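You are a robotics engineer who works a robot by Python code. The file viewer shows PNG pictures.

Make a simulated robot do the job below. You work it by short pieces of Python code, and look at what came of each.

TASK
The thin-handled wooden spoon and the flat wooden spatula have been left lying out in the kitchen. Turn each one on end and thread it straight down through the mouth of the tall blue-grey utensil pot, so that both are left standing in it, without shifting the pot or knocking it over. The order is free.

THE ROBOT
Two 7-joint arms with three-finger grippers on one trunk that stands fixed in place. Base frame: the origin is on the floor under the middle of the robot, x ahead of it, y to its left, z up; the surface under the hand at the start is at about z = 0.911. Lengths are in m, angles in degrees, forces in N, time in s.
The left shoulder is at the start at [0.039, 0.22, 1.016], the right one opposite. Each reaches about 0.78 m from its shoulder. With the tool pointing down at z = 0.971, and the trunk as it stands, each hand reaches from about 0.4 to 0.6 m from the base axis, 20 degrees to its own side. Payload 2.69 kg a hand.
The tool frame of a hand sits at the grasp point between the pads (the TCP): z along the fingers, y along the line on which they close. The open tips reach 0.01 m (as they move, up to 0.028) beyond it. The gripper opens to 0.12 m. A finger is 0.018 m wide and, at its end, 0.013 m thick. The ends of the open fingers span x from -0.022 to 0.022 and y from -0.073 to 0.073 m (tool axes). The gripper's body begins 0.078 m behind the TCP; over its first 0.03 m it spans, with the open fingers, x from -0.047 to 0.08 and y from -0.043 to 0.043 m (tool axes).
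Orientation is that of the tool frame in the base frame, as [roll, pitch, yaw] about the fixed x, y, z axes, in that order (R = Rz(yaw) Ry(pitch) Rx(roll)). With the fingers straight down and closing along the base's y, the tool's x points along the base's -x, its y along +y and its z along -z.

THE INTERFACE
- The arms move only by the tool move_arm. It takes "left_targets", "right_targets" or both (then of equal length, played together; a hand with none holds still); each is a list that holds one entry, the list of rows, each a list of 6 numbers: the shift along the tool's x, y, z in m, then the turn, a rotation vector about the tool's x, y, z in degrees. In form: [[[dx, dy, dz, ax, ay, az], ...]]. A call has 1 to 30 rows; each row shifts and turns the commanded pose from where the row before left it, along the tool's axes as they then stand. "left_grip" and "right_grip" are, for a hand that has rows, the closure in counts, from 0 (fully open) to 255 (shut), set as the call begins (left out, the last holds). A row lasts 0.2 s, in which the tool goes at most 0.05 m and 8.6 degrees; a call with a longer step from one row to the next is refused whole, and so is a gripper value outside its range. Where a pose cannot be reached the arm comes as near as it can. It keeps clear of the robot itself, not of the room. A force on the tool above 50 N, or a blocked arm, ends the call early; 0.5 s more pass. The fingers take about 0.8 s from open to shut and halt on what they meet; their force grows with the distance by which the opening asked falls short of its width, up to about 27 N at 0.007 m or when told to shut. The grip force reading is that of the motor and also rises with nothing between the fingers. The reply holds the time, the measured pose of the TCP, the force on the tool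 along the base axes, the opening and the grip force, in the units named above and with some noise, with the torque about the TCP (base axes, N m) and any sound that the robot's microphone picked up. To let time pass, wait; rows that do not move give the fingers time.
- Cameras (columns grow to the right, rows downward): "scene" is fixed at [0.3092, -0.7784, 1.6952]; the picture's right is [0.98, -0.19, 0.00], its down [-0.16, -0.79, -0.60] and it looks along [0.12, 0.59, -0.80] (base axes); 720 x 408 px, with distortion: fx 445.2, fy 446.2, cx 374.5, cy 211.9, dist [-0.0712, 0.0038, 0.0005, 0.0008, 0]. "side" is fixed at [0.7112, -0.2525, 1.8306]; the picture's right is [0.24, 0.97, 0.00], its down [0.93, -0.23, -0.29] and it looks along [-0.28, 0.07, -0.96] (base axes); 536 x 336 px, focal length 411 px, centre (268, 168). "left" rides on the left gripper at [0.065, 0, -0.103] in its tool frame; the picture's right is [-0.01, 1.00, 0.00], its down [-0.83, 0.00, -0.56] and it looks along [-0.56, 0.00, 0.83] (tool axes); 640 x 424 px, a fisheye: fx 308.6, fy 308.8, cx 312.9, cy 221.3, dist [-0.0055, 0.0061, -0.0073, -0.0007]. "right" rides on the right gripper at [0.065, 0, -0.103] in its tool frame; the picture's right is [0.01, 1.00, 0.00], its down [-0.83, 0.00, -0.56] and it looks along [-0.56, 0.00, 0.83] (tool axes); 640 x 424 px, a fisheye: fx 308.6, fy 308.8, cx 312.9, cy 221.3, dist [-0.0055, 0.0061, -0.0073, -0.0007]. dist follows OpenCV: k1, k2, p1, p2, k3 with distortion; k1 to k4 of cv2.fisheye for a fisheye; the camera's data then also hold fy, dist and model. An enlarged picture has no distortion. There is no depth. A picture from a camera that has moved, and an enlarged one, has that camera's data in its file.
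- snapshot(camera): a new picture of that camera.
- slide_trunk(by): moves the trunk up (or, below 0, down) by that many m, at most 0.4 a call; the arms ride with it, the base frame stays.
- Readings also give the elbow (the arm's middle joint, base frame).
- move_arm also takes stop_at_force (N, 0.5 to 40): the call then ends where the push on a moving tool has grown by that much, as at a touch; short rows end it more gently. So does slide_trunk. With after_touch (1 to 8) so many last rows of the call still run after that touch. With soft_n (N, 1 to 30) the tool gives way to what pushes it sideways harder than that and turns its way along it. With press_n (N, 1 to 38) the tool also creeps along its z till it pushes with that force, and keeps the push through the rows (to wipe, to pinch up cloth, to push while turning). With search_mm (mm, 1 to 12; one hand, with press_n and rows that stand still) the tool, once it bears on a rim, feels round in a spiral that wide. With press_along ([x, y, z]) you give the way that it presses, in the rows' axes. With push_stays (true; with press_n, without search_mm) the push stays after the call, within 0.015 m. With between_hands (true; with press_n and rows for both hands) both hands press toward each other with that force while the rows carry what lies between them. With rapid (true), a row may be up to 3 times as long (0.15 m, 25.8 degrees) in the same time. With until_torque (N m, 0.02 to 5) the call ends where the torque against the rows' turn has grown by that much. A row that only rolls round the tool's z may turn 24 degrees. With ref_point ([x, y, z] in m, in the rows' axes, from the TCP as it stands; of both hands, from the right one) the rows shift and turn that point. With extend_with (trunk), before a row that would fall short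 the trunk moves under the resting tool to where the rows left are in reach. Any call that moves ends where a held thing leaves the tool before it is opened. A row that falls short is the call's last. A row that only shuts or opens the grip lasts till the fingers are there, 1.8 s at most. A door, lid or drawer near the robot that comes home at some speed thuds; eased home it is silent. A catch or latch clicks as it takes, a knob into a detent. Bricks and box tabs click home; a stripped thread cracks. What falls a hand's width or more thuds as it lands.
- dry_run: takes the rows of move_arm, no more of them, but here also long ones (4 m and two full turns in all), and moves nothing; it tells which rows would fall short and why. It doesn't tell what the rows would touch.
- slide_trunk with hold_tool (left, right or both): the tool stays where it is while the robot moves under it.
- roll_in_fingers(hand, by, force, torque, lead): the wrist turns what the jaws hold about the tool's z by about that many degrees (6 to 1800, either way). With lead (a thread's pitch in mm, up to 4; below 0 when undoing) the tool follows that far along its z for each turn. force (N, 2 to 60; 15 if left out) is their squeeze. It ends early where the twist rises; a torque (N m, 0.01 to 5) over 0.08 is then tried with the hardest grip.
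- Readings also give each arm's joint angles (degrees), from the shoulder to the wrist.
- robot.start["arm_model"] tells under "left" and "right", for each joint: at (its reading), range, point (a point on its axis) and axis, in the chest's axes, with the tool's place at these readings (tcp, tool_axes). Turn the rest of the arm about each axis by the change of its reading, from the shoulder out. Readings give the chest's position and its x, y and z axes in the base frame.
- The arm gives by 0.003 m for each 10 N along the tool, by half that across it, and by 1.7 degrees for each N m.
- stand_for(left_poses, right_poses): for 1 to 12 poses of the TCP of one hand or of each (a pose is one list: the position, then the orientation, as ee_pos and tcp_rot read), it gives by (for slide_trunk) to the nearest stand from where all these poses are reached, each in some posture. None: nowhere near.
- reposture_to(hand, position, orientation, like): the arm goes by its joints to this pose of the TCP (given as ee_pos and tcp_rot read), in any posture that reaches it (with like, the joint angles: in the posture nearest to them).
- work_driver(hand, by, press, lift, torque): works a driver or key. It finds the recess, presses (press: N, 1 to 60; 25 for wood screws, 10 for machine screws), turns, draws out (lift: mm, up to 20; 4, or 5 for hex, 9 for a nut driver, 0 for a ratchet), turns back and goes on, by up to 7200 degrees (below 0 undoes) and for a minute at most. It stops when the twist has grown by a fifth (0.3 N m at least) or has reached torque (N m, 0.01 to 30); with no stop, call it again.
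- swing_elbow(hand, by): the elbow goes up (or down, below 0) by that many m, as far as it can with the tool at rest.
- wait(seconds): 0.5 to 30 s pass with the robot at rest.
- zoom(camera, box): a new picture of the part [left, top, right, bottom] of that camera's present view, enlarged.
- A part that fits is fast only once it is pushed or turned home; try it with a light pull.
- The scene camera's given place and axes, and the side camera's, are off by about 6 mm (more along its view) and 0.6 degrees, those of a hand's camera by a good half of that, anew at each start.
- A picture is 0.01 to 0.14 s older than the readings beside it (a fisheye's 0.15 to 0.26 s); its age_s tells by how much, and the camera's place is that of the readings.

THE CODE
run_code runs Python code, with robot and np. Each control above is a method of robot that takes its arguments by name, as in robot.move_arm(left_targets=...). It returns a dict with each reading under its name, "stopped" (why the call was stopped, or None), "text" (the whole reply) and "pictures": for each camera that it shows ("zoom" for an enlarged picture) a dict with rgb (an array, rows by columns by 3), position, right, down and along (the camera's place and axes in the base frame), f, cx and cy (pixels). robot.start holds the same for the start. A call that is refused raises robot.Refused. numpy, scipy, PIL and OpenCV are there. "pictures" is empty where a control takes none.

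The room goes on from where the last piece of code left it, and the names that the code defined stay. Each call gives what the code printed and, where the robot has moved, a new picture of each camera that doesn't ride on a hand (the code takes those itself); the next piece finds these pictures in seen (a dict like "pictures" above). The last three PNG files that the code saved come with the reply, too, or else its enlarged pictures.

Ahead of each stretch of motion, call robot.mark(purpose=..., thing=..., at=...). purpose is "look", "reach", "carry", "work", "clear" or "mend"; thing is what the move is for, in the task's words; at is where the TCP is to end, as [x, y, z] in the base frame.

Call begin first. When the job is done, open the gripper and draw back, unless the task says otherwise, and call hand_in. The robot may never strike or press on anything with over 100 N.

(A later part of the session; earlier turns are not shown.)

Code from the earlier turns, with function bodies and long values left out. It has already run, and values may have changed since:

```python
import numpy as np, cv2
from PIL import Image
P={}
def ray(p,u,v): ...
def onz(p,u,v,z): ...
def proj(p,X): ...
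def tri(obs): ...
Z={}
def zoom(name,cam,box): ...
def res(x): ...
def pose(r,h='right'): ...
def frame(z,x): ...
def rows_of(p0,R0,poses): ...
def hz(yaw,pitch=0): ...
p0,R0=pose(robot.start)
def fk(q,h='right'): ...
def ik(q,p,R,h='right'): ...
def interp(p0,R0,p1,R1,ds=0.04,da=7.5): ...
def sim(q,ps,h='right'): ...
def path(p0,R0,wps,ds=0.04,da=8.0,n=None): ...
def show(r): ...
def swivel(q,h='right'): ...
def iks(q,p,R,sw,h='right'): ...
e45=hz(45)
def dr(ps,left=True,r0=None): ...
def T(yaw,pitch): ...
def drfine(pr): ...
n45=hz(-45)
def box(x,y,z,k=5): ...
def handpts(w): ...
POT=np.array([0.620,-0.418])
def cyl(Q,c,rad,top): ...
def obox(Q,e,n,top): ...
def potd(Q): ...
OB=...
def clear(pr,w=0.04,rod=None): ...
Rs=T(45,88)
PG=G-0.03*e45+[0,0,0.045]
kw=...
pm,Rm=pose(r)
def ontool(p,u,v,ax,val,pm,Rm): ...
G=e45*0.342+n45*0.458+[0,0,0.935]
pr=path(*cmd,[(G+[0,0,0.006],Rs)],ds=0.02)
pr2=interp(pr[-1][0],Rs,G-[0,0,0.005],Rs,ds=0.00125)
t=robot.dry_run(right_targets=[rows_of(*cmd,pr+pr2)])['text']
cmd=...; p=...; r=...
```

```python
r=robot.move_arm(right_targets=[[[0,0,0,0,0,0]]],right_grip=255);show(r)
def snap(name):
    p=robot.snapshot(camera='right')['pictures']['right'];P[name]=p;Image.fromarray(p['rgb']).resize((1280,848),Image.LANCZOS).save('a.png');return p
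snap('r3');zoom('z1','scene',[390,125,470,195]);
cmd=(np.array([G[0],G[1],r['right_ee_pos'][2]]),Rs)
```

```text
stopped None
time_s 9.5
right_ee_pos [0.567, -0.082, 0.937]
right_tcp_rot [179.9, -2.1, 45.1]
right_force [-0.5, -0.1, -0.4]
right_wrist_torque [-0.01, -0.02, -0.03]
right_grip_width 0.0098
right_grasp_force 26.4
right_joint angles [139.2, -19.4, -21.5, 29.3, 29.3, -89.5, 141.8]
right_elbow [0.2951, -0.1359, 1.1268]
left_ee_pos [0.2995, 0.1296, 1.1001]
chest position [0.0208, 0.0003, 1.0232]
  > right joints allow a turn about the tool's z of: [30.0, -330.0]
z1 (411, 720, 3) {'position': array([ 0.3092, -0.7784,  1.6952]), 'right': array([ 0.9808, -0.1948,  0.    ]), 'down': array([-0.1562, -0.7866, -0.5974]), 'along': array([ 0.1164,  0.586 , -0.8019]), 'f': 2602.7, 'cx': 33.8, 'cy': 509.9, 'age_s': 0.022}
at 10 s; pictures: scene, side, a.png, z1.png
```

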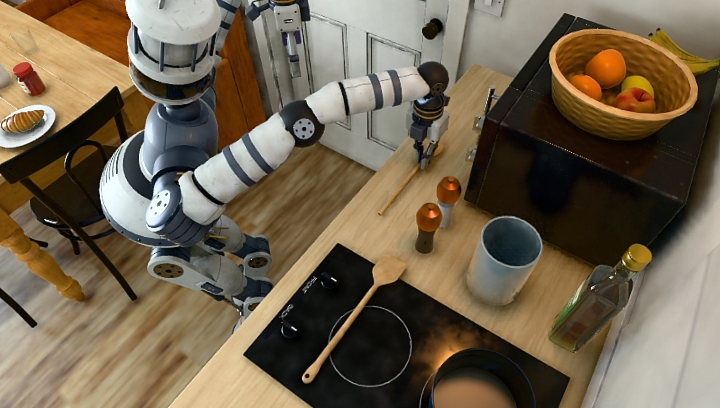

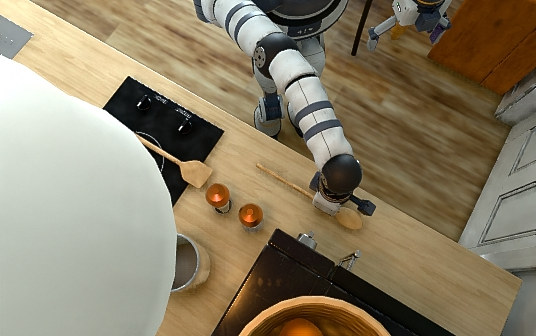

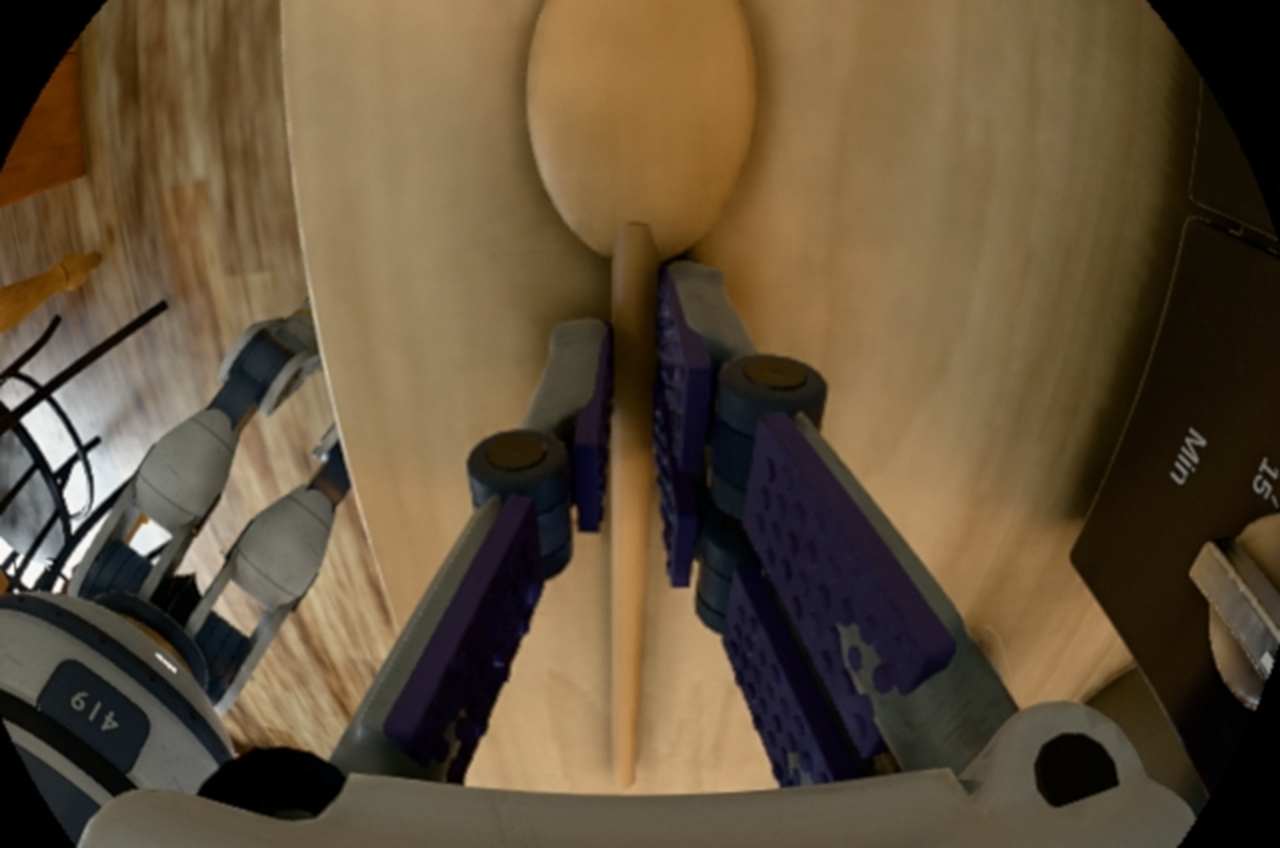

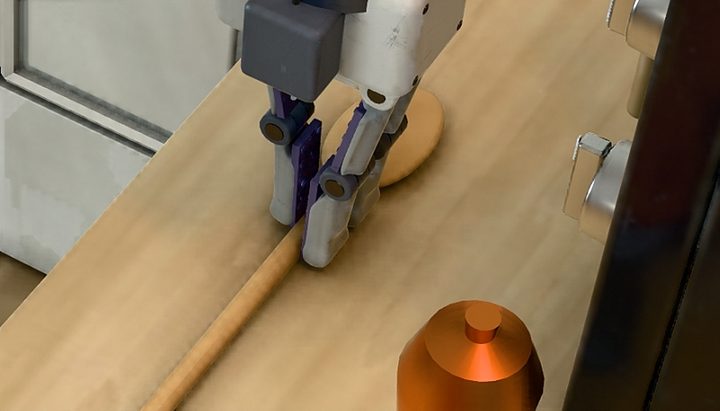

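```python
pm,Rm=pose(r)
tipT=Rm.inv().apply(np.array([0.4335,-0.2145,0.912])-pm);headT=Rm.inv().apply(e45*0.437+n45*0.4585+[0,0,0.912]-pm);print(tipT,headT)
tipT[1]=0
Rv=T(10,-2)
def at_tip(X,R): return (np.array(X)-R.apply(tipT),R)
over=at_tip([POT[0],POT[1],1.09],Rv);print(over[0])
cands={
'a':[(G-0.012*e45+[0,0,0.04],T(45,85)),([0.55,-0.12,1.15],T(42,52)),([0.575,-0.22,1.285],T(28,12)),over],
'b':[(G-0.008*e45+[0,0,0.04],T(45,84)),([0.575,-0.10,1.16],T(42,50)),([0.61,-0.20,1.29],T(30,18)),over],
'c':[(G-0.012*e45+[0,0,0.04],T(45,85)),([0.53,-0.14,1.14],T(45,58)),([0.53,-0.25,1.27],T(38,25)),over],
}
for k,w in cands.items():
    pr=path(*cmd,w,ds=0.035,da=7);dn=path(*pr[-1],[at_tip([POT[0],POT[1],0.915],Rv)],n=min(5,30-len(pr)))
    print(k,len(pr),clear(pr,0.01,(tipT[0],headT[0])),robot.dry_run(right_targets=[rows_of(*cmd,pr+dn)])['text'][:250])
    print(np.round([(p+R.apply(tipT))[2] for p,R in pr],3))
```

```text
[-0.1889 -0.0011  0.0181] [ 0.0931 -0.0003  0.0284]
[ 0.5957 -0.4223  1.2781]
a 21 {'mill1': 0.07, 'mill2': 0.038, 'pot': 0.032, 'oven': 0.032, 'ovenknobs': 0.019, 'basket': 0.04, 'bottle': 0.115, 'pan': 0.181} every row is in reach
[0.922 0.94  0.959 0.975 0.989 1.001 1.012 1.024 1.036 1.05  1.064 1.077
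 1.09  1.097 1.095 1.095 1.094 1.094 1.092 1.091 1.09 ]
b 20 {'mill1': 0.086, 'mill2': 0.046, 'pot': 0.033, 'oven': 0.008, 'ovenknobs': 0.016, 'basket': 0.008, 'bottle': 0.115, 'pan': 0.181} every row is in reach
[0.921 0.938 0.956 0.972 0.988 1.002 1.017 1.034 1.052 1.07  1.088 1.102
 1.104 1.101 1.099 1.098 1.096 1.094 1.091 1.09 ]
c 19 {'mill1': 0.033, 'mill2': 0.057, 'pot': 0.026, 'oven': 0.055, 'ovenknobs': 0.023, 'basket': 0.082, 'bottle': 0.115, 'pan': 0.181} every row is in reach
[0.922 0.94  0.961 0.978 0.994 1.008 1.023 1.038 1.053 1.069 1.083 1.091
 1.089 1.088 1.087 1.087 1.088 1.089 1.09 ]
at 10 s; pictures: scene, side
```

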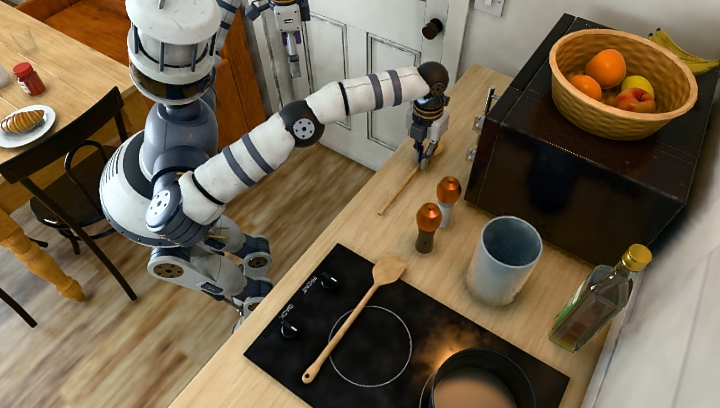

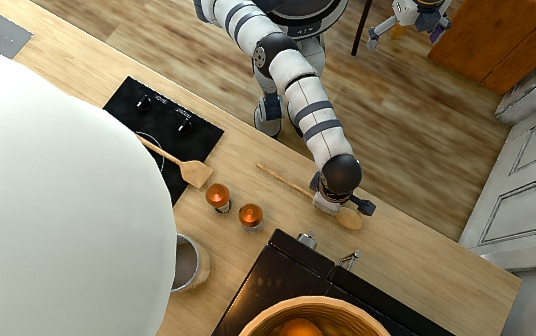

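```python
w=[(G-0.012*e45+[0,0,0.04],T(45,85)),([0.535,-0.132,1.145],T(45,56)),([0.545,-0.24,1.282],T(35,20)),over]
pr=path(*cmd,w,ds=0.035,da=7);dn=path(*pr[-1],[at_tip([POT[0],POT[1],0.915],Rv)],n=5)
c=clear(pr,0.01,(tipT[0],headT[0]));t=robot.dry_run(right_targets=[rows_of(*cmd,pr+dn)])['text'];print(c,t)
if 'every row' in t and min(c.values())>0.018:
    robot.mark(purpose='carry',thing='thin-handled wooden spoon',at=[float(x) for x in dn[-1][0]])
    r=robot.move_arm(right_targets=[rows_of(*cmd,pr)]);cmd=pr[-1];show(r);print(cmd[0])
    snap('r4');zoom('z1','scene',[440,100,680,300]);zoom('z2','side',[100,200,260,336]);
```

```text
{'mill1': 0.041, 'mill2': 0.043, 'pot': 0.029, 'oven': 0.057, 'ovenknobs': 0.022, 'basket': 0.068, 'bottle': 0.115, 'pan': 0.181} every row is in reach
stopped None
time_s 13.8
right_ee_pos [0.5964, -0.4234, 1.2776]
right_tcp_rot [-0.4, -88.3, -169.4]
right_force [0.1, 0.3, -0.4]
right_wrist_torque [-0.01, 0.03, -0.02]
right_grip_width 0.0097
right_grasp_force 26.9
right_joint angles [157.1, -3.2, -74.6, 71.4, 132.8, -73.9, 95.2]
right_elbow [0.2444, -0.2294, 1.2245]
left_ee_pos [0.2993, 0.1294, 1.1005]
chest position [0.0196, -0.0002, 1.024]
  > right joints allow a turn about the tool's z of: [80.0, -290.0]
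[ 0.5957 -0.4223  1.2781]
z1 (411, 720, 3) {'position': array([ 0.3092, -0.7784,  1.6952]), 'right': array([ 0.9808, -0.1948,  0.    ]), 'down': array([-0.1562, -0.7866, -0.5974]), 'along': array([ 0.1164,  0.586 , -0.8019]), 'f': 883.1, 'cx': -20.2, 'cy': 230.5, 'age_s': 0.016}
z2 (336, 536, 3) {'position': array([ 0.7112, -0.2525,  1.8306]), 'right': array([0.2398, 0.9708, 0.    ]), 'down': array([ 0.9299, -0.2297, -0.2872]), 'along': array([-0.2788,  0.0689, -0.9579]), 'f': 1015.1, 'cx': 485.4, 'cy': -79.1, 'age_s': 0.048}
at 14 s; pictures: scene, side, a.png, z1.png, z2.png
```

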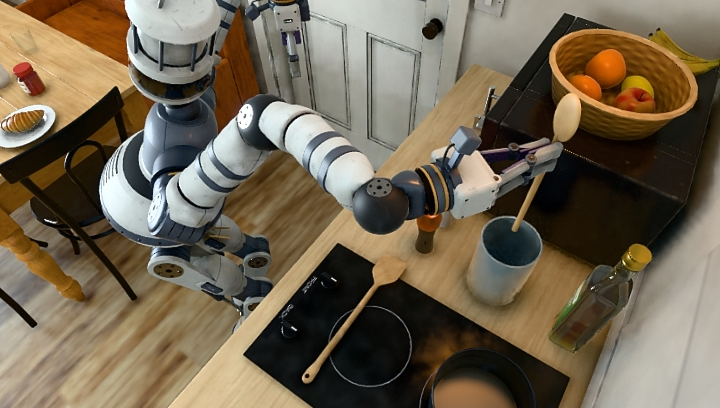

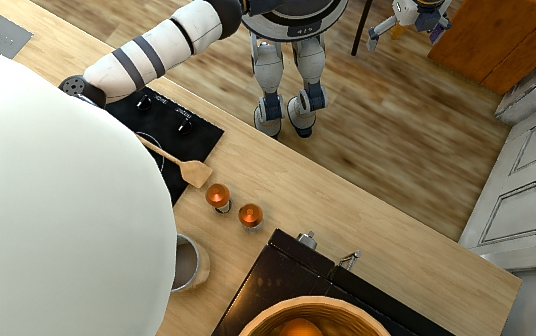

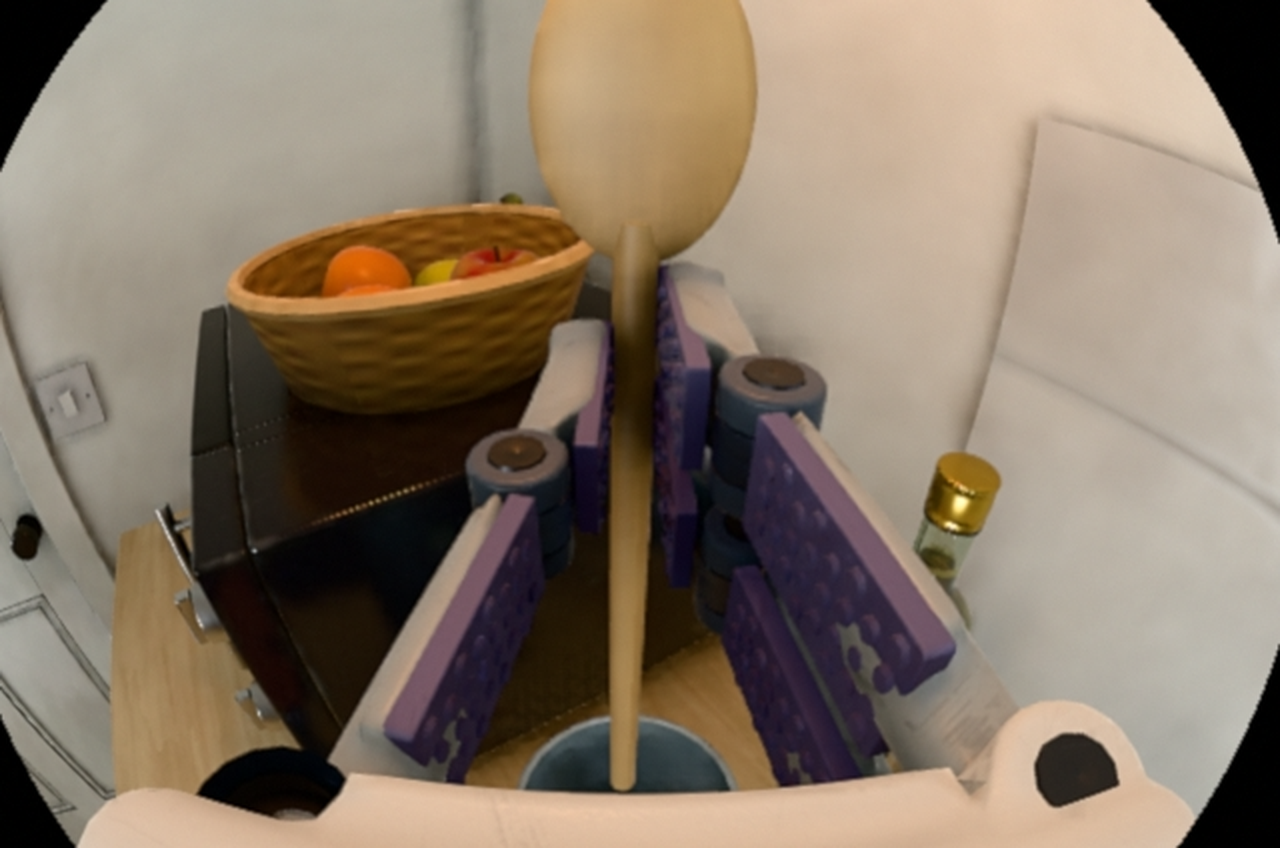

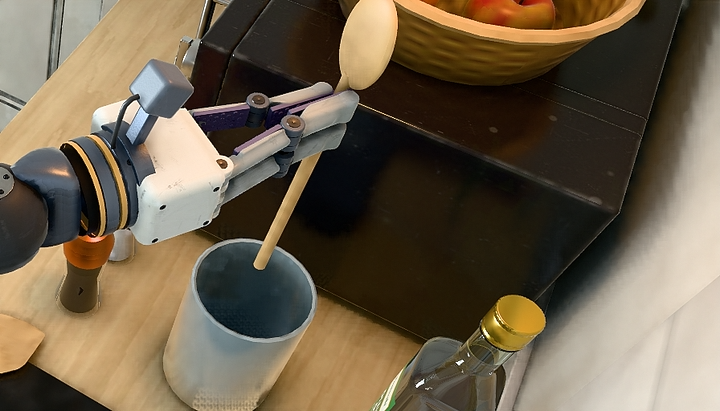

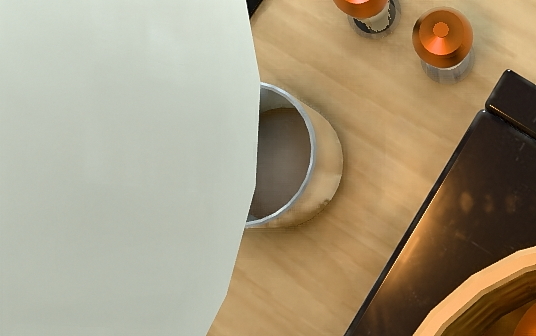

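```python
print('tip',onz(Z['z1'],259,267,1.09))
Rk=T(10,10);foot=np.r_[POT,0]
pr=path(*cmd,[at_tip(foot+[0,0,0.965],Rv),at_tip(foot+[0,0,0.926],Rk)],ds=0.022,da=4)
pr2=interp(*pr[-1],*at_tip(foot+[0,0,0.906],Rk),ds=0.0016)
c=clear(pr+pr2,0.01);t=robot.dry_run(right_targets=[rows_of(*cmd,pr+pr2)])['text'];print(len(pr),c,t)
if 'every row' in t and min(c.values())>0.005 and np.linalg.norm(onz(Z['z1'],259,267,1.09)[:2]-POT)<0.012:
    robot.mark(purpose='carry',thing='thin-handled wooden spoon',at=[float(x) for x in at_tip(foot+[0,0,0.914],Rk)[0]])
    r=robot.move_arm(right_targets=[rows_of(*cmd,pr)]);cmd=pr[-1];show(r)
    if r['stopped'] is None and np.linalg.norm(r['right_force'])<2:
        r=robot.move_arm(right_targets=[rows_of(*cmd,pr2)],stop_at_force=2.0);show(r)
    pm,Rm=pose(r);print('tip',pm+Rm.apply(tipT))
    snap('r5');zoom('z1','scene',[440,170,600,320]);zoom('z2','side',[140,215,260,305]);
```

```text
tip [ 0.6167 -0.4182  1.09  ]
11 {'mill1': 0.059, 'mill2': 0.095, 'pot': 0.011, 'oven': 0.084, 'ovenknobs': 0.166, 'basket': 0.109, 'bottle': 0.085, 'pan': 0.092} every row is in reach
stopped None
time_s 16.3
right_ee_pos [0.6338, -0.4162, 1.1129]
right_tcp_rot [178.9, -79.9, 11.1]
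right_force [0.4, -0.2, -0.1]
right_wrist_torque [0.02, 0.0, -0.03]
right_grip_width 0.0097
right_grasp_force 27.0
right_joint angles [145.9, -5.1, -68.1, 79.4, 133.9, -73.2, 83.8]
right_elbow [0.287, -0.2171, 1.1747]
left_ee_pos [0.2996, 0.1296, 1.1001]
chest position [0.0221, 0.0001, 1.0233]
  > right joints allow a turn about the tool's z of: [100.0, -280.0]
stopped stopped in row 13 (right hand): the force on the tool changed by as much as was asked; the commanded pose now lies on the row's line, as far along as the tool got
time_s 19.4
right_ee_pos [0.6365, -0.4157, 1.099]
right_tcp_rot [178.8, -80.0, 11.2]
right_force [0.3, -0.6, 1.1]
right_wrist_torque [-0.02, -0.05, 0.03]
right_grip_width 0.0097
right_grasp_force 26.7
right_joint angles [143.6, -5.5, -68.2, 80.8, 136.6, -74.2, 82.1]
right_elbow [0.2903, -0.2193, 1.164]
left_ee_pos [0.2993, 0.1296, 1.1004]
chest position [0.0197, 0.0014, 1.0239]
  > right joints allow a turn about the tool's z of: [110.0, -280.0]
  > stopped in row 13 (right hand): the force on the tool changed by as much as was asked; the commanded pose now lies on the row's line, as far along as the tool got
tip [ 0.6219 -0.419   0.9099]
z1 (411, 720, 3) {'position': array([ 0.3092, -0.7784,  1.6952]), 'right': array([ 0.9808, -0.1948,  0.    ]), 'down': array([-0.1562, -0.7866, -0.5974]), 'along': array([ 0.1164,  0.586 , -0.8019]), 'f': 1198.6, 'cx': -38.6, 'cy': 114.7, 'age_s': 0.028}
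z2 (336, 536, 3) {'position': array([ 0.7112, -0.2525,  1.8306]), 'right': array([0.2398, 0.9708, 0.    ]), 'down': array([ 0.9299, -0.2297, -0.2872]), 'along': array([-0.2788,  0.0689, -0.9579]), 'f': 1533.9, 'cx': 521.9, 'cy': -175.5, 'age_s': 0.027}
at 19 s; pictures: scene, side, a.png, z1.png, z2.png
```

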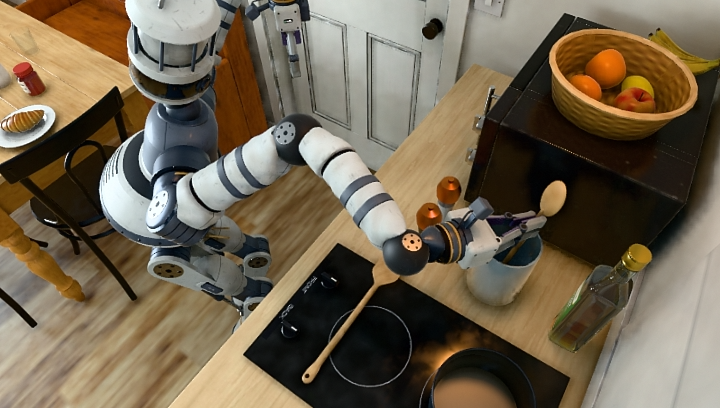

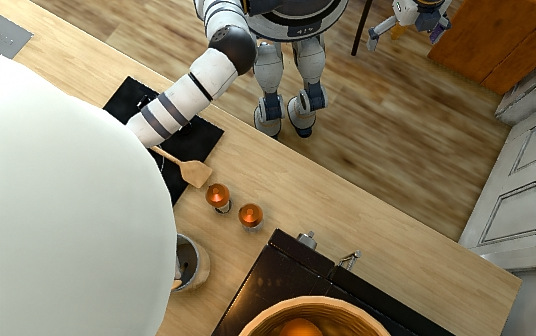

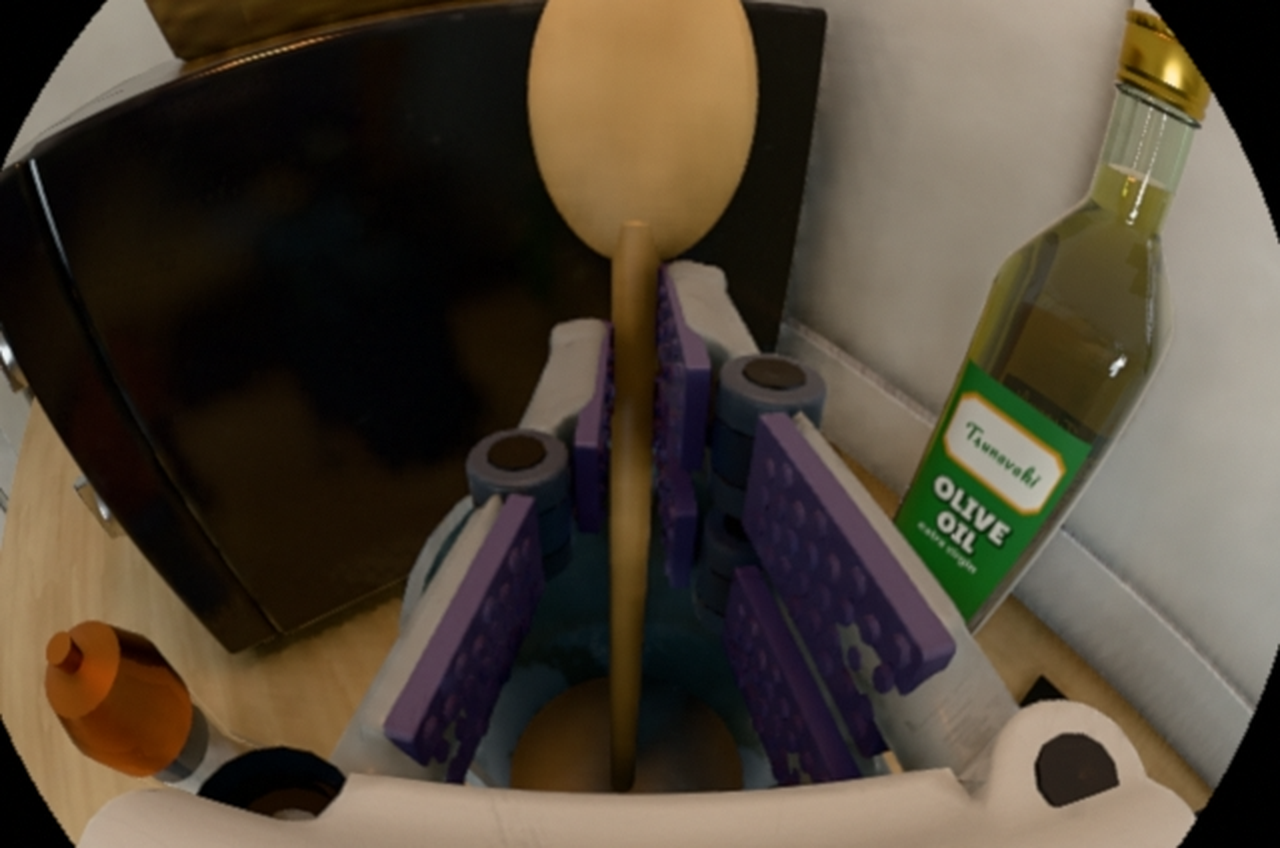

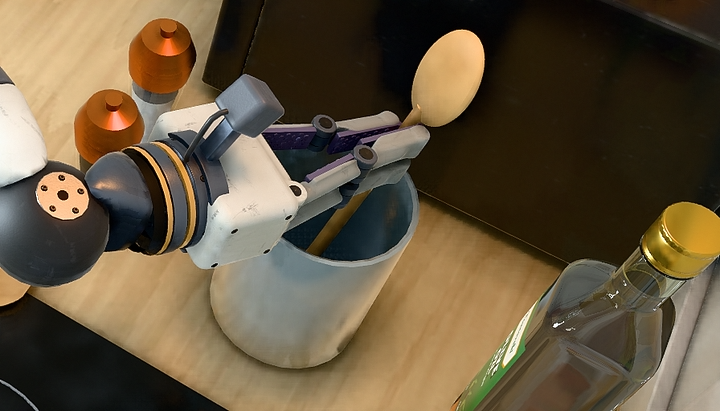

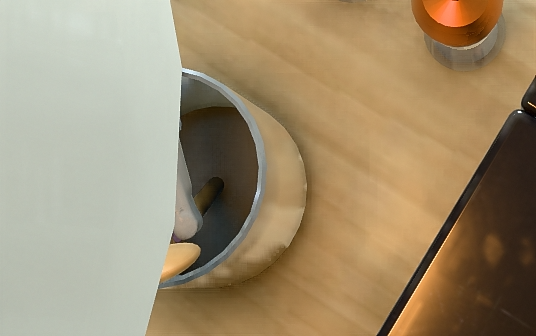

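```python
pm,Rm=pose(r);cmd=(np.array([cmd[0][0],cmd[0][1],pm[2]]),Rk)
robot.mark(purpose='clear',thing='thin-handled wooden spoon',at=[0.56,-0.43,1.125])
r=robot.move_arm(right_targets=[[[0,0,0,0,0,0]]],right_grip=175);show(r)
snap('r6');zoom('z1','scene',[440,170,600,320]);zoom('z2','side',[140,215,260,335]);
```

```text
stopped None
time_s 20.3
right_ee_pos [0.6364, -0.4158, 1.099]
right_tcp_rot [178.8, -80.0, 11.2]
right_force [0.2, 0.0, -0.9]
right_wrist_torque [-0.01, 0.0, 0.04]
right_grip_width 0.0377
right_grasp_force 0.0
right_joint angles [143.6, -5.5, -68.2, 80.8, 136.6, -74.2, 82.1]
right_elbow [0.2903, -0.2193, 1.164]
left_ee_pos [0.2993, 0.1295, 1.1005]
chest position [0.0197, 0.0014, 1.0239]
  > right joints allow a turn about the tool's z of: [110.0, -280.0]
z1 (411, 720, 3) {'position': array([ 0.3092, -0.7784,  1.6952]), 'right': array([ 0.9808, -0.1948,  0.    ]), 'down': array([-0.1562, -0.7866, -0.5974]), 'along': array([ 0.1164,  0.586 , -0.8019]), 'f': 1198.6, 'cx': -38.6, 'cy': 114.7, 'age_s': 0.047}
z2 (336, 536, 3) {'position': array([ 0.7112, -0.2525,  1.8306]), 'right': array([0.2398, 0.9708, 0.    ]), 'down': array([ 0.9299, -0.2297, -0.2872]), 'along': array([-0.2788,  0.0689, -0.9579]), 'f': 1150.4, 'cx': 458.4, 'cy': -131.6, 'age_s': 0.046}
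at 20 s; pictures: scene, side, a.png, z1.png, z2.png
```

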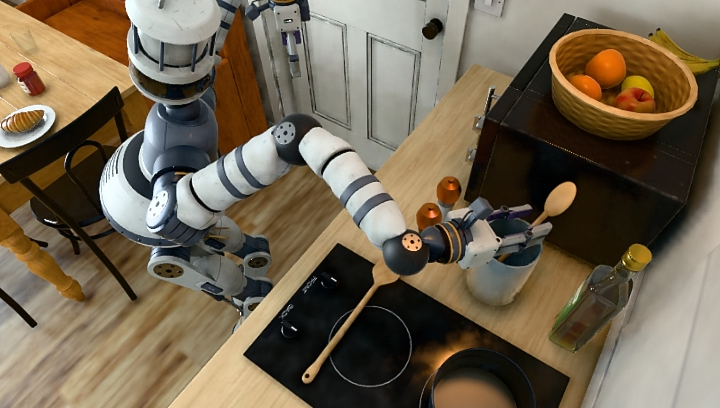

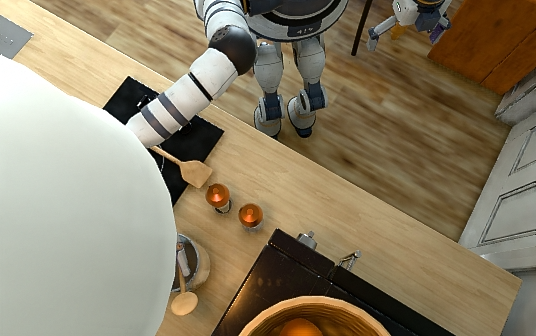

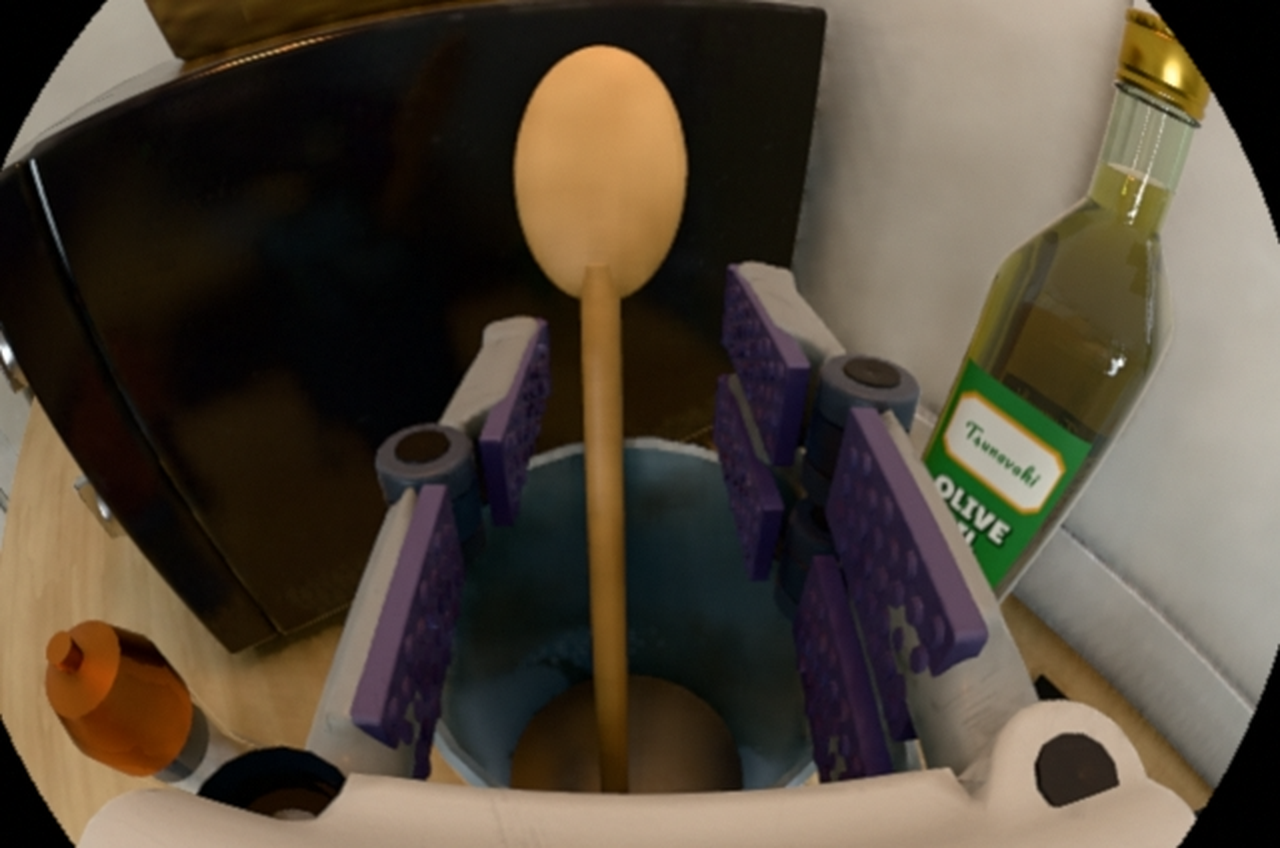

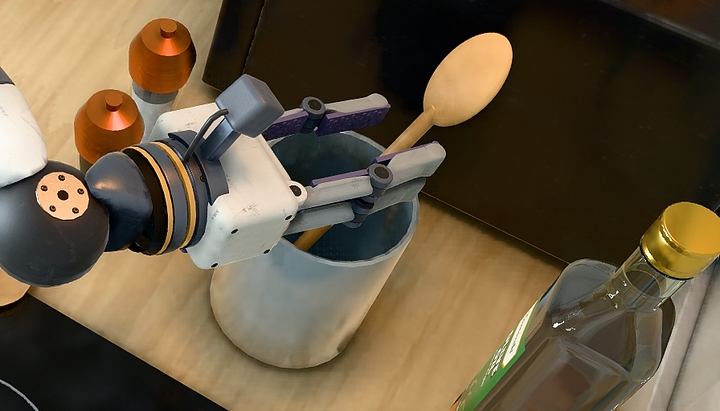

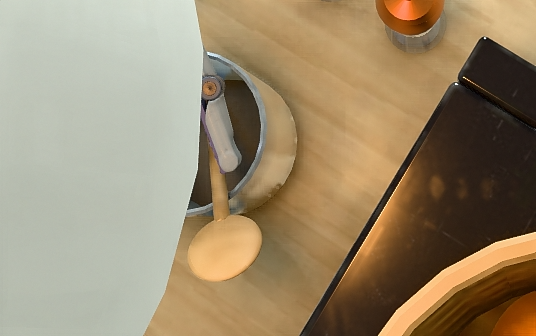

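```python
Rg=T(45,90);G2=e45*(-0.025)+n45*0.548+[0,0,0.939];PG2=G2+[0,0,0.045]
pr=path(*cmd,[([0.56,-0.43,1.125],T(12,17)),([0.43,-0.42,1.08],T(30,58)),(PG2,Rg)],ds=0.04,da=7.5)
c=clear(pr,0.04);t=robot.dry_run(right_targets=[rows_of(*cmd,pr+[(G2,Rg)])])['text'];print(len(pr),c,t)
if 'every row' in t and min(c.values())>0.01:
    robot.mark(purpose='reach',thing='flat wooden spatula',at=[float(x) for x in G2])
    r=robot.move_arm(right_targets=[rows_of(*cmd,pr)]);cmd=pr[-1];show(r);print(cmd[0])
    snap('r7');zoom('z1','scene',[310,230,430,360]);zoom('z2','scene',[440,170,600,320]);
```

```text
15 {'mill1': 0.046, 'mill2': 0.102, 'pot': 0.024, 'oven': 0.094, 'ovenknobs': 0.177, 'basket': 0.119, 'bottle': 0.082, 'pan': 0.098} every row is in reach
stopped None
time_s 23.9
right_ee_pos [0.3694, -0.4051, 0.9841]
right_tcp_rot [179.7, -0.1, 45.2]
right_force [-0.5, -0.1, -0.4]
right_wrist_torque [0.0, -0.02, 0.0]
right_grip_width 0.0377
right_grasp_force 0.0
right_joint angles [142.5, -18.9, -87.1, 94.2, 59.5, -95.0, 58.8]
right_elbow [0.2829, -0.1525, 1.1685]
left_ee_pos [0.2993, 0.1297, 1.1002]
chest position [0.0197, 0.0015, 1.0236]
  > right joints allow a turn about the tool's z of: [120.0, -250.0]
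[ 0.3698 -0.4052  0.984 ]
z1 (411, 720, 3) {'position': array([ 0.3092, -0.7784,  1.6952]), 'right': array([ 0.9808, -0.1948,  0.    ]), 'down': array([-0.1562, -0.7866, -0.5974]), 'along': array([ 0.1164,  0.586 , -0.8019]), 'f': 1397.7, 'cx': 374.3, 'cy': -56.8, 'age_s': 0.043}
z2 (411, 720, 3) {'position': array([ 0.3092, -0.7784,  1.6952]), 'right': array([ 0.9808, -0.1948,  0.    ]), 'down': array([-0.1562, -0.7866, -0.5974]), 'along': array([ 0.1164,  0.586 , -0.8019]), 'f': 1198.6, 'cx': -38.6, 'cy': 114.7, 'age_s': 0.043}
at 24 s; pictures: scene, side, a.png, z1.png, z2.png
```

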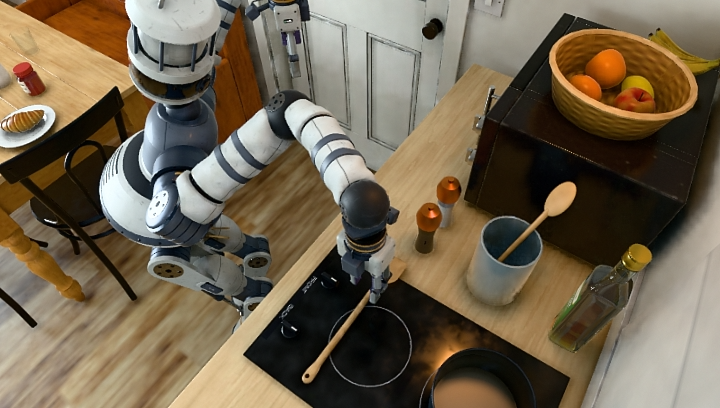

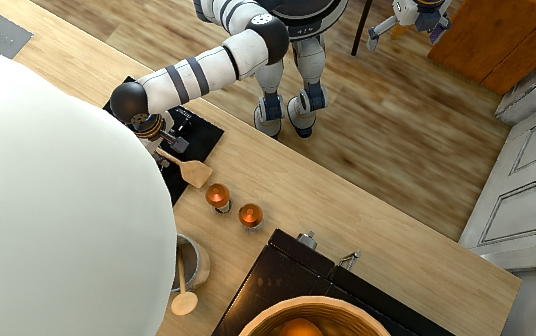

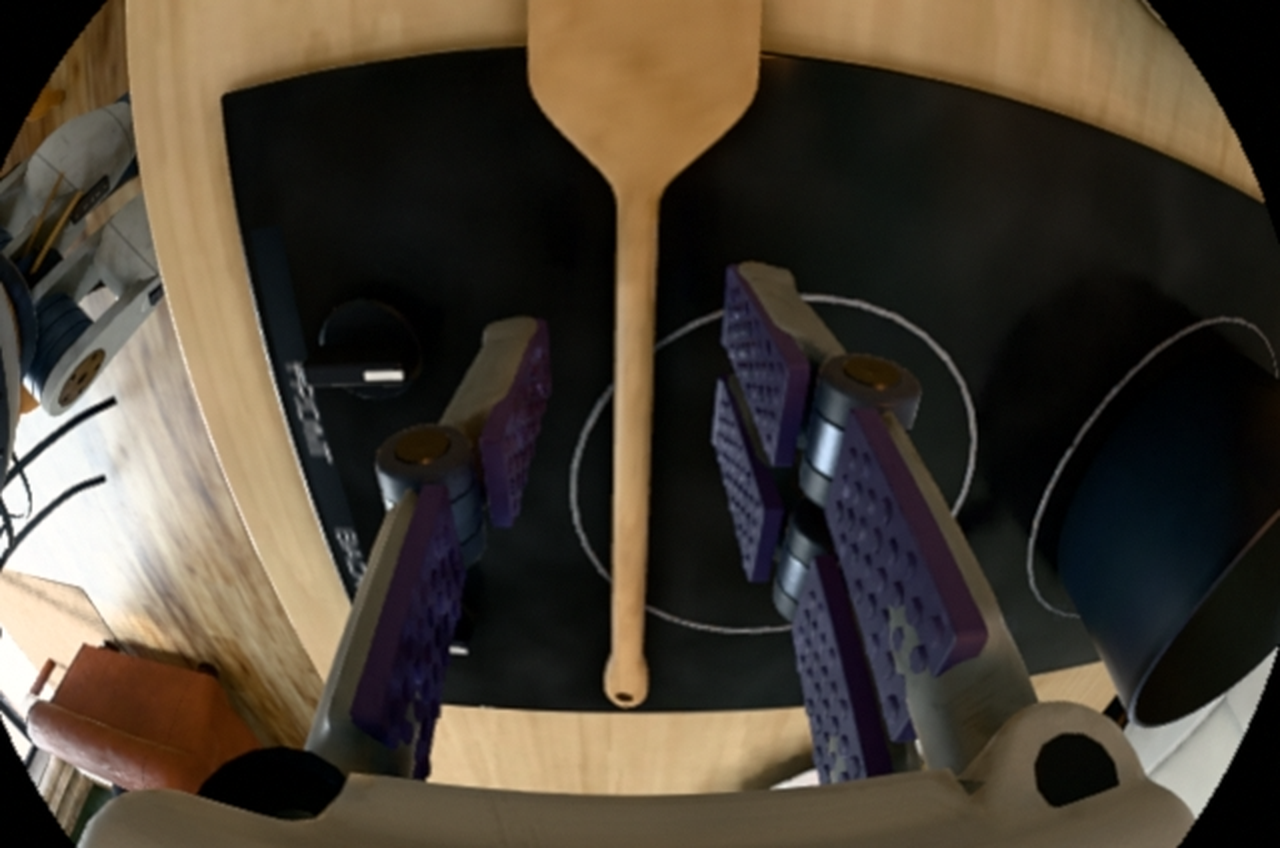

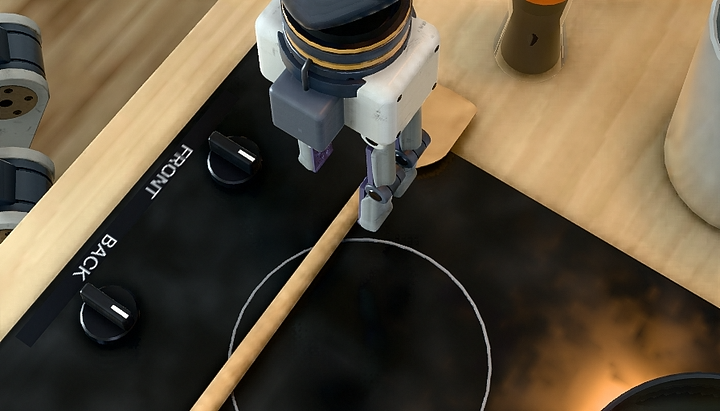

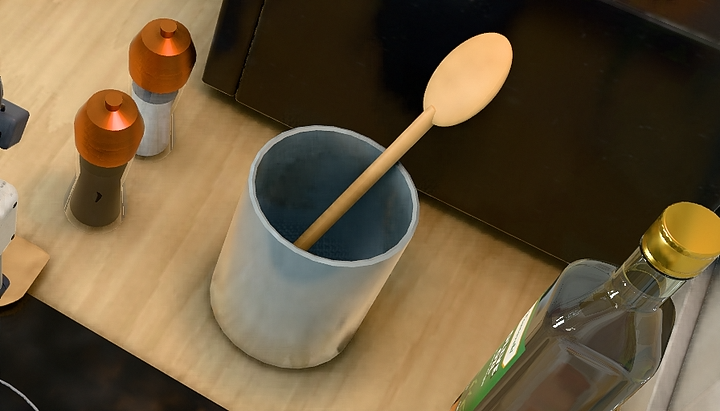

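```python
p=P['r7'];pm,Rm=pose(r)
for u,v in [(638,190),(636,300),(632,500),(625,706)]:
    X=onz(p,(u-.5)/2,(v-.5)/2,0.918);print(X,'e,n',round(X@e45,4),round(X@n45,4),'tool',Rm.inv().apply(X-pm))
Z['s_in']=Z['z2']
pr=path(*cmd,[(G2+[0,0,0.004],Rg)],ds=0.02)
pr2=interp(pr[-1][0],Rg,G2-[0,0,0.006],Rg,ds=0.00125)
robot.mark(purpose='reach',thing='flat wooden spatula',at=[float(x) for x in G2])
r=robot.move_arm(right_targets=[rows_of(*cmd,pr)]);cmd=pr[-1];show(r)
if r['stopped'] is None and abs(r['right_force'][2])<2:
    r=robot.move_arm(right_targets=[rows_of(*cmd,pr2)+[[0,0,-0.002,0,0,0]]],stop_at_force=2.5,after_touch=1);show(r)
    if 'a touch' in r['text'] and r['right_ee_pos'][2]<0.943:
        r=robot.move_arm(right_targets=[[[0,0,0,0,0,0]]],right_grip=255);show(r)
snap('r8');zoom('z1','scene',[290,240,430,395]);zoom('d_in','side',[140,215,260,335]);
```

```text
[ 0.3968 -0.3824  0.918 ] e,n 0.0102 0.551 tool [0.0353 0.0031 0.0662]
[ 0.3737 -0.4054  0.918 ] e,n -0.0224 0.5509 tool [0.0027 0.0029 0.0661]
[ 0.3212 -0.4577  0.918 ] e,n -0.0965 0.5508 tool [-0.0713  0.0025  0.066 ]
[ 0.2246 -0.5523  0.918 ] e,n -0.2317 0.5494 tool [-0.2066  0.0006  0.0657]
stopped None
time_s 25.1
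right_ee_pos [0.3706, -0.4047, 0.9432]
right_tcp_rot [179.7, -0.2, 45.2]
right_force [0.7, 0.3, -0.3]
right_wrist_torque [-0.01, -0.02, 0.01]
right_grip_width 0.0377
right_grasp_force 0.1
right_joint angles [139.6, -19.9, -83.8, 99.2, 62.8, -89.6, 57.1]
right_elbow [0.2914, -0.1488, 1.1526]
left_ee_pos [0.2994, 0.1296, 1.1005]
chest position [0.0199, 0.0014, 1.0235]
  > right joints allow a turn about the tool's z of: [120.0, -250.0]
stopped None
time_s 27.0
right_ee_pos [0.3689, -0.4058, 0.942]
right_tcp_rot [179.7, -0.2, 45.2]
right_force [-0.5, 0.6, -0.2]
right_wrist_torque [-0.02, 0.0, 0.02]
right_grip_width 0.0377
right_grasp_force 0.0
right_joint angles [139.7, -20.0, -83.7, 99.4, 62.8, -89.5, 57.0]
right_elbow [0.2892, -0.1475, 1.1505]
left_ee_pos [0.2993, 0.1296, 1.1005]
chest position [0.0198, 0.0014, 1.0235]
  > right joints allow a turn about the tool's z of: [120.0, -250.0]
  > a touch in row 5; it went on from row 10
stopped None
time_s 28.0
right_ee_pos [0.3689, -0.4059, 0.9419]
right_tcp_rot [179.7, -0.2, 45.2]
right_force [-0.3, -0.9, 1.0]
right_wrist_torque [0.01, -0.01, 0.03]
right_grip_width 0.0112
right_grasp_force 27.0
right_joint angles [139.7, -19.9, -83.7, 99.4, 62.8, -89.4, 57.0]
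right_elbow [0.2892, -0.1475, 1.1505]
left_ee_pos [0.2994, 0.1295, 1.1005]
chest position [0.0199, 0.0014, 1.0235]
  > right joints allow a turn about the tool's z of: [120.0, -250.0]
z1 (411, 720, 3) {'position': array([ 0.3092, -0.7784,  1.6952]), 'right': array([ 0.9808, -0.1948,  0.    ]), 'down': array([-0.1562, -0.7866, -0.5974]), 'along': array([ 0.1164,  0.586 , -0.8019]), 'f': 1164.1, 'cx': 398.6, 'cy': -73.4, 'age_s': 0.037}
d_in (336, 536, 3) {'position': array([ 0.7112, -0.2525,  1.8306]), 'right': array([0.2398, 0.9708, 0.    ]), 'down': array([ 0.9299, -0.2297, -0.2872]), 'along': array([-0.2788,  0.0689, -0.9579]), 'f': 1150.4, 'cx': 458.4, 'cy': -131.6, 'age_s': 0.036}
at 28 s; pictures: scene, side, a.png, z1.png, d_in.png
```

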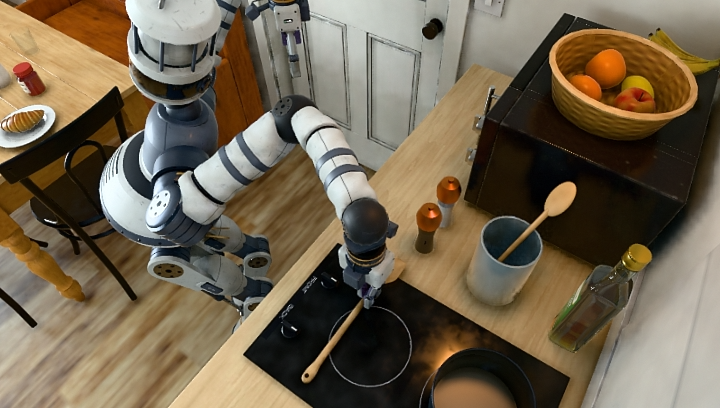

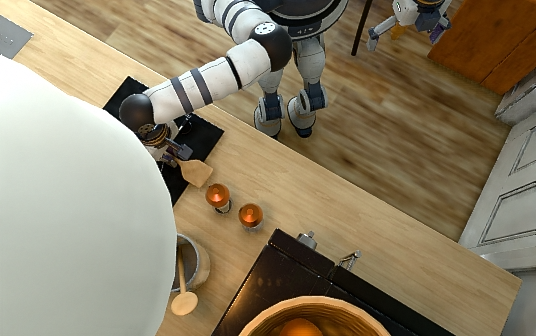

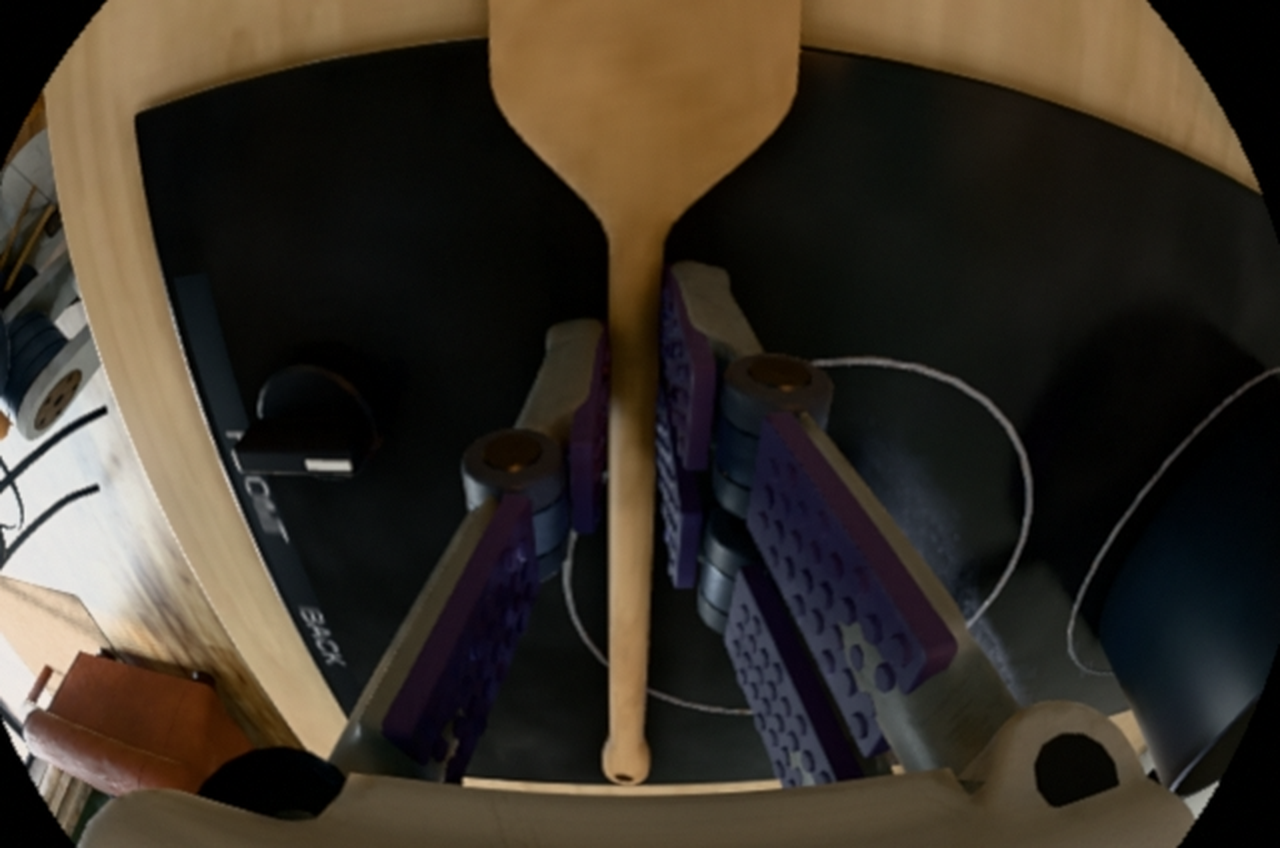

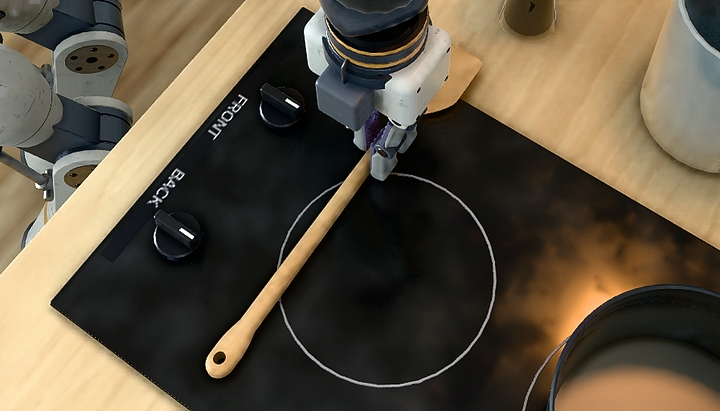

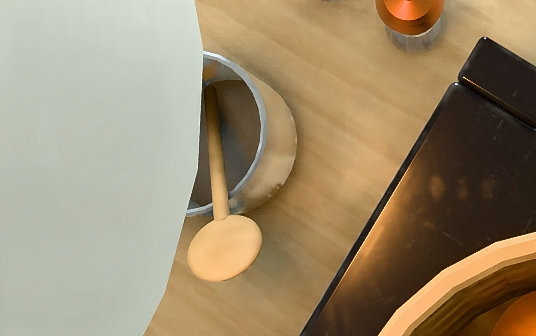

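```python
pm,Rm=pose(r);cmd=(np.array([G2[0],G2[1],pm[2]]),Rg)
sf=onz(Z['d_in'],210,90,0.915);sn=tri([(Z['s_in'],431,108),(Z['d_in'],222,220),(P['r6'],598/2,266/2)]);print('foot',sf,'neck',sn)
sf2=sf+[0.0013,-0.0025,0];sd=sn[0]-sf2;print(np.linalg.norm(sd));sd/=np.linalg.norm(sd);syaw=np.degrees(np.arctan2(sd[1],sd[0]));print('yaw',syaw,'tilt',np.degrees(np.arccos(sd[2])))
a=hz(syaw);b=hz(syaw-90);C=np.r_[POT,0];print('foot rel',(sf2-C)@a,(sf2-C)@b,'neck rel',(sn[0]-C)@a,(sn[0]-C)@b)
end=onz(Z['z1'],212,375,0.919);print('end',end,Rm.inv().apply(end-pm))
print(tri([(Z['z1'],219,357),(P['r8'],625/2,777/2)]))
tipT=np.array([-0.198,0,0.023]);headT=np.array([0.102,0,0.024])
def spoond(Q):
    t=np.clip((Q-sf2)@sd,0,0.275);D=Q-sf2-t[:,None]*sd;lat=D@b;w=np.where(t>0.215,0.018,0);lat2=np.maximum(np.abs(lat)-w,0)
    return np.sqrt(np.maximum((D**2).sum(1)-lat**2+lat2**2,0))-0.005
OB['spoon']=spoond
Y=5;Rv=T(Y,0);Rk=T(Y,12);foot=C+b*0.024-a*0.008
over=at_tip(foot+[0,0,1.09],Rv)
pr=path(*cmd,[(G2+[0,0,0.05],T(45,86)),([0.46,-0.42,1.19],T(32,48)),([0.535,-0.44,1.28],T(15,17)),over],ds=0.035,da=7)
dn=path(*pr[-1],[at_tip(foot+[0,0,0.965],Rv),at_tip(foot+[0,0,0.922],Rk),at_tip(foot+[0,0,0.91],Rk)],n=8)
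print(len(pr),clear(pr,0.011,(tipT[0],headT[0])),clear(dn,0.011,(tipT[0],headT[0])),clear(dn[-1:],0.035),robot.dry_run(right_targets=[rows_of(*cmd,pr+dn)])['text'])
print(np.round([(p+R.apply(tipT))[2] for p,R in pr],3))
```

```text
foot [ 0.5743 -0.4196  0.915 ] neck (array([ 0.6816, -0.3962,  1.1057]), [0.0026, 0.0045, 0.0042])
0.21966936473313137
yaw 13.762722873104183 tilt 29.780390144124095
foot rel -0.044073580265668155 -0.006527228959024472 neck rel 0.06503112619709743 -0.006527228959024474
end [ 0.2332 -0.5421  0.919 ] [-0.1923 -0.0004  0.0222]
(array([ 0.2401, -0.5349,  0.9287]), [0.0004, 0.0004])
18 {'mill1': 0.026, 'mill2': 0.102, 'pot': 0.026, 'oven': 0.145, 'ovenknobs': 0.202, 'basket': 0.161, 'bottle': 0.1, 'pan': 0.115, 'spoon': 0.053} {'mill1': 0.08, 'mill2': 0.121, 'pot': 0.013, 'oven': 0.101, 'ovenknobs': 0.188, 'basket': 0.122, 'bottle': 0.063, 'pan': 0.092, 'spoon': 0.018} {'mill1': 0.08, 'mill2': 0.121, 'pot': 0.02, 'oven': 0.093, 'ovenknobs': 0.188, 'basket': 0.118, 'bottle': 0.052, 'pan': 0.092, 'spoon': 0.008} every row is in reach
[0.929 0.947 0.967 0.984 0.997 1.009 1.021 1.031 1.04  1.05  1.061 1.071
 1.079 1.084 1.085 1.087 1.089 1.09 ]
at 28 s; pictures: scene, side
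```

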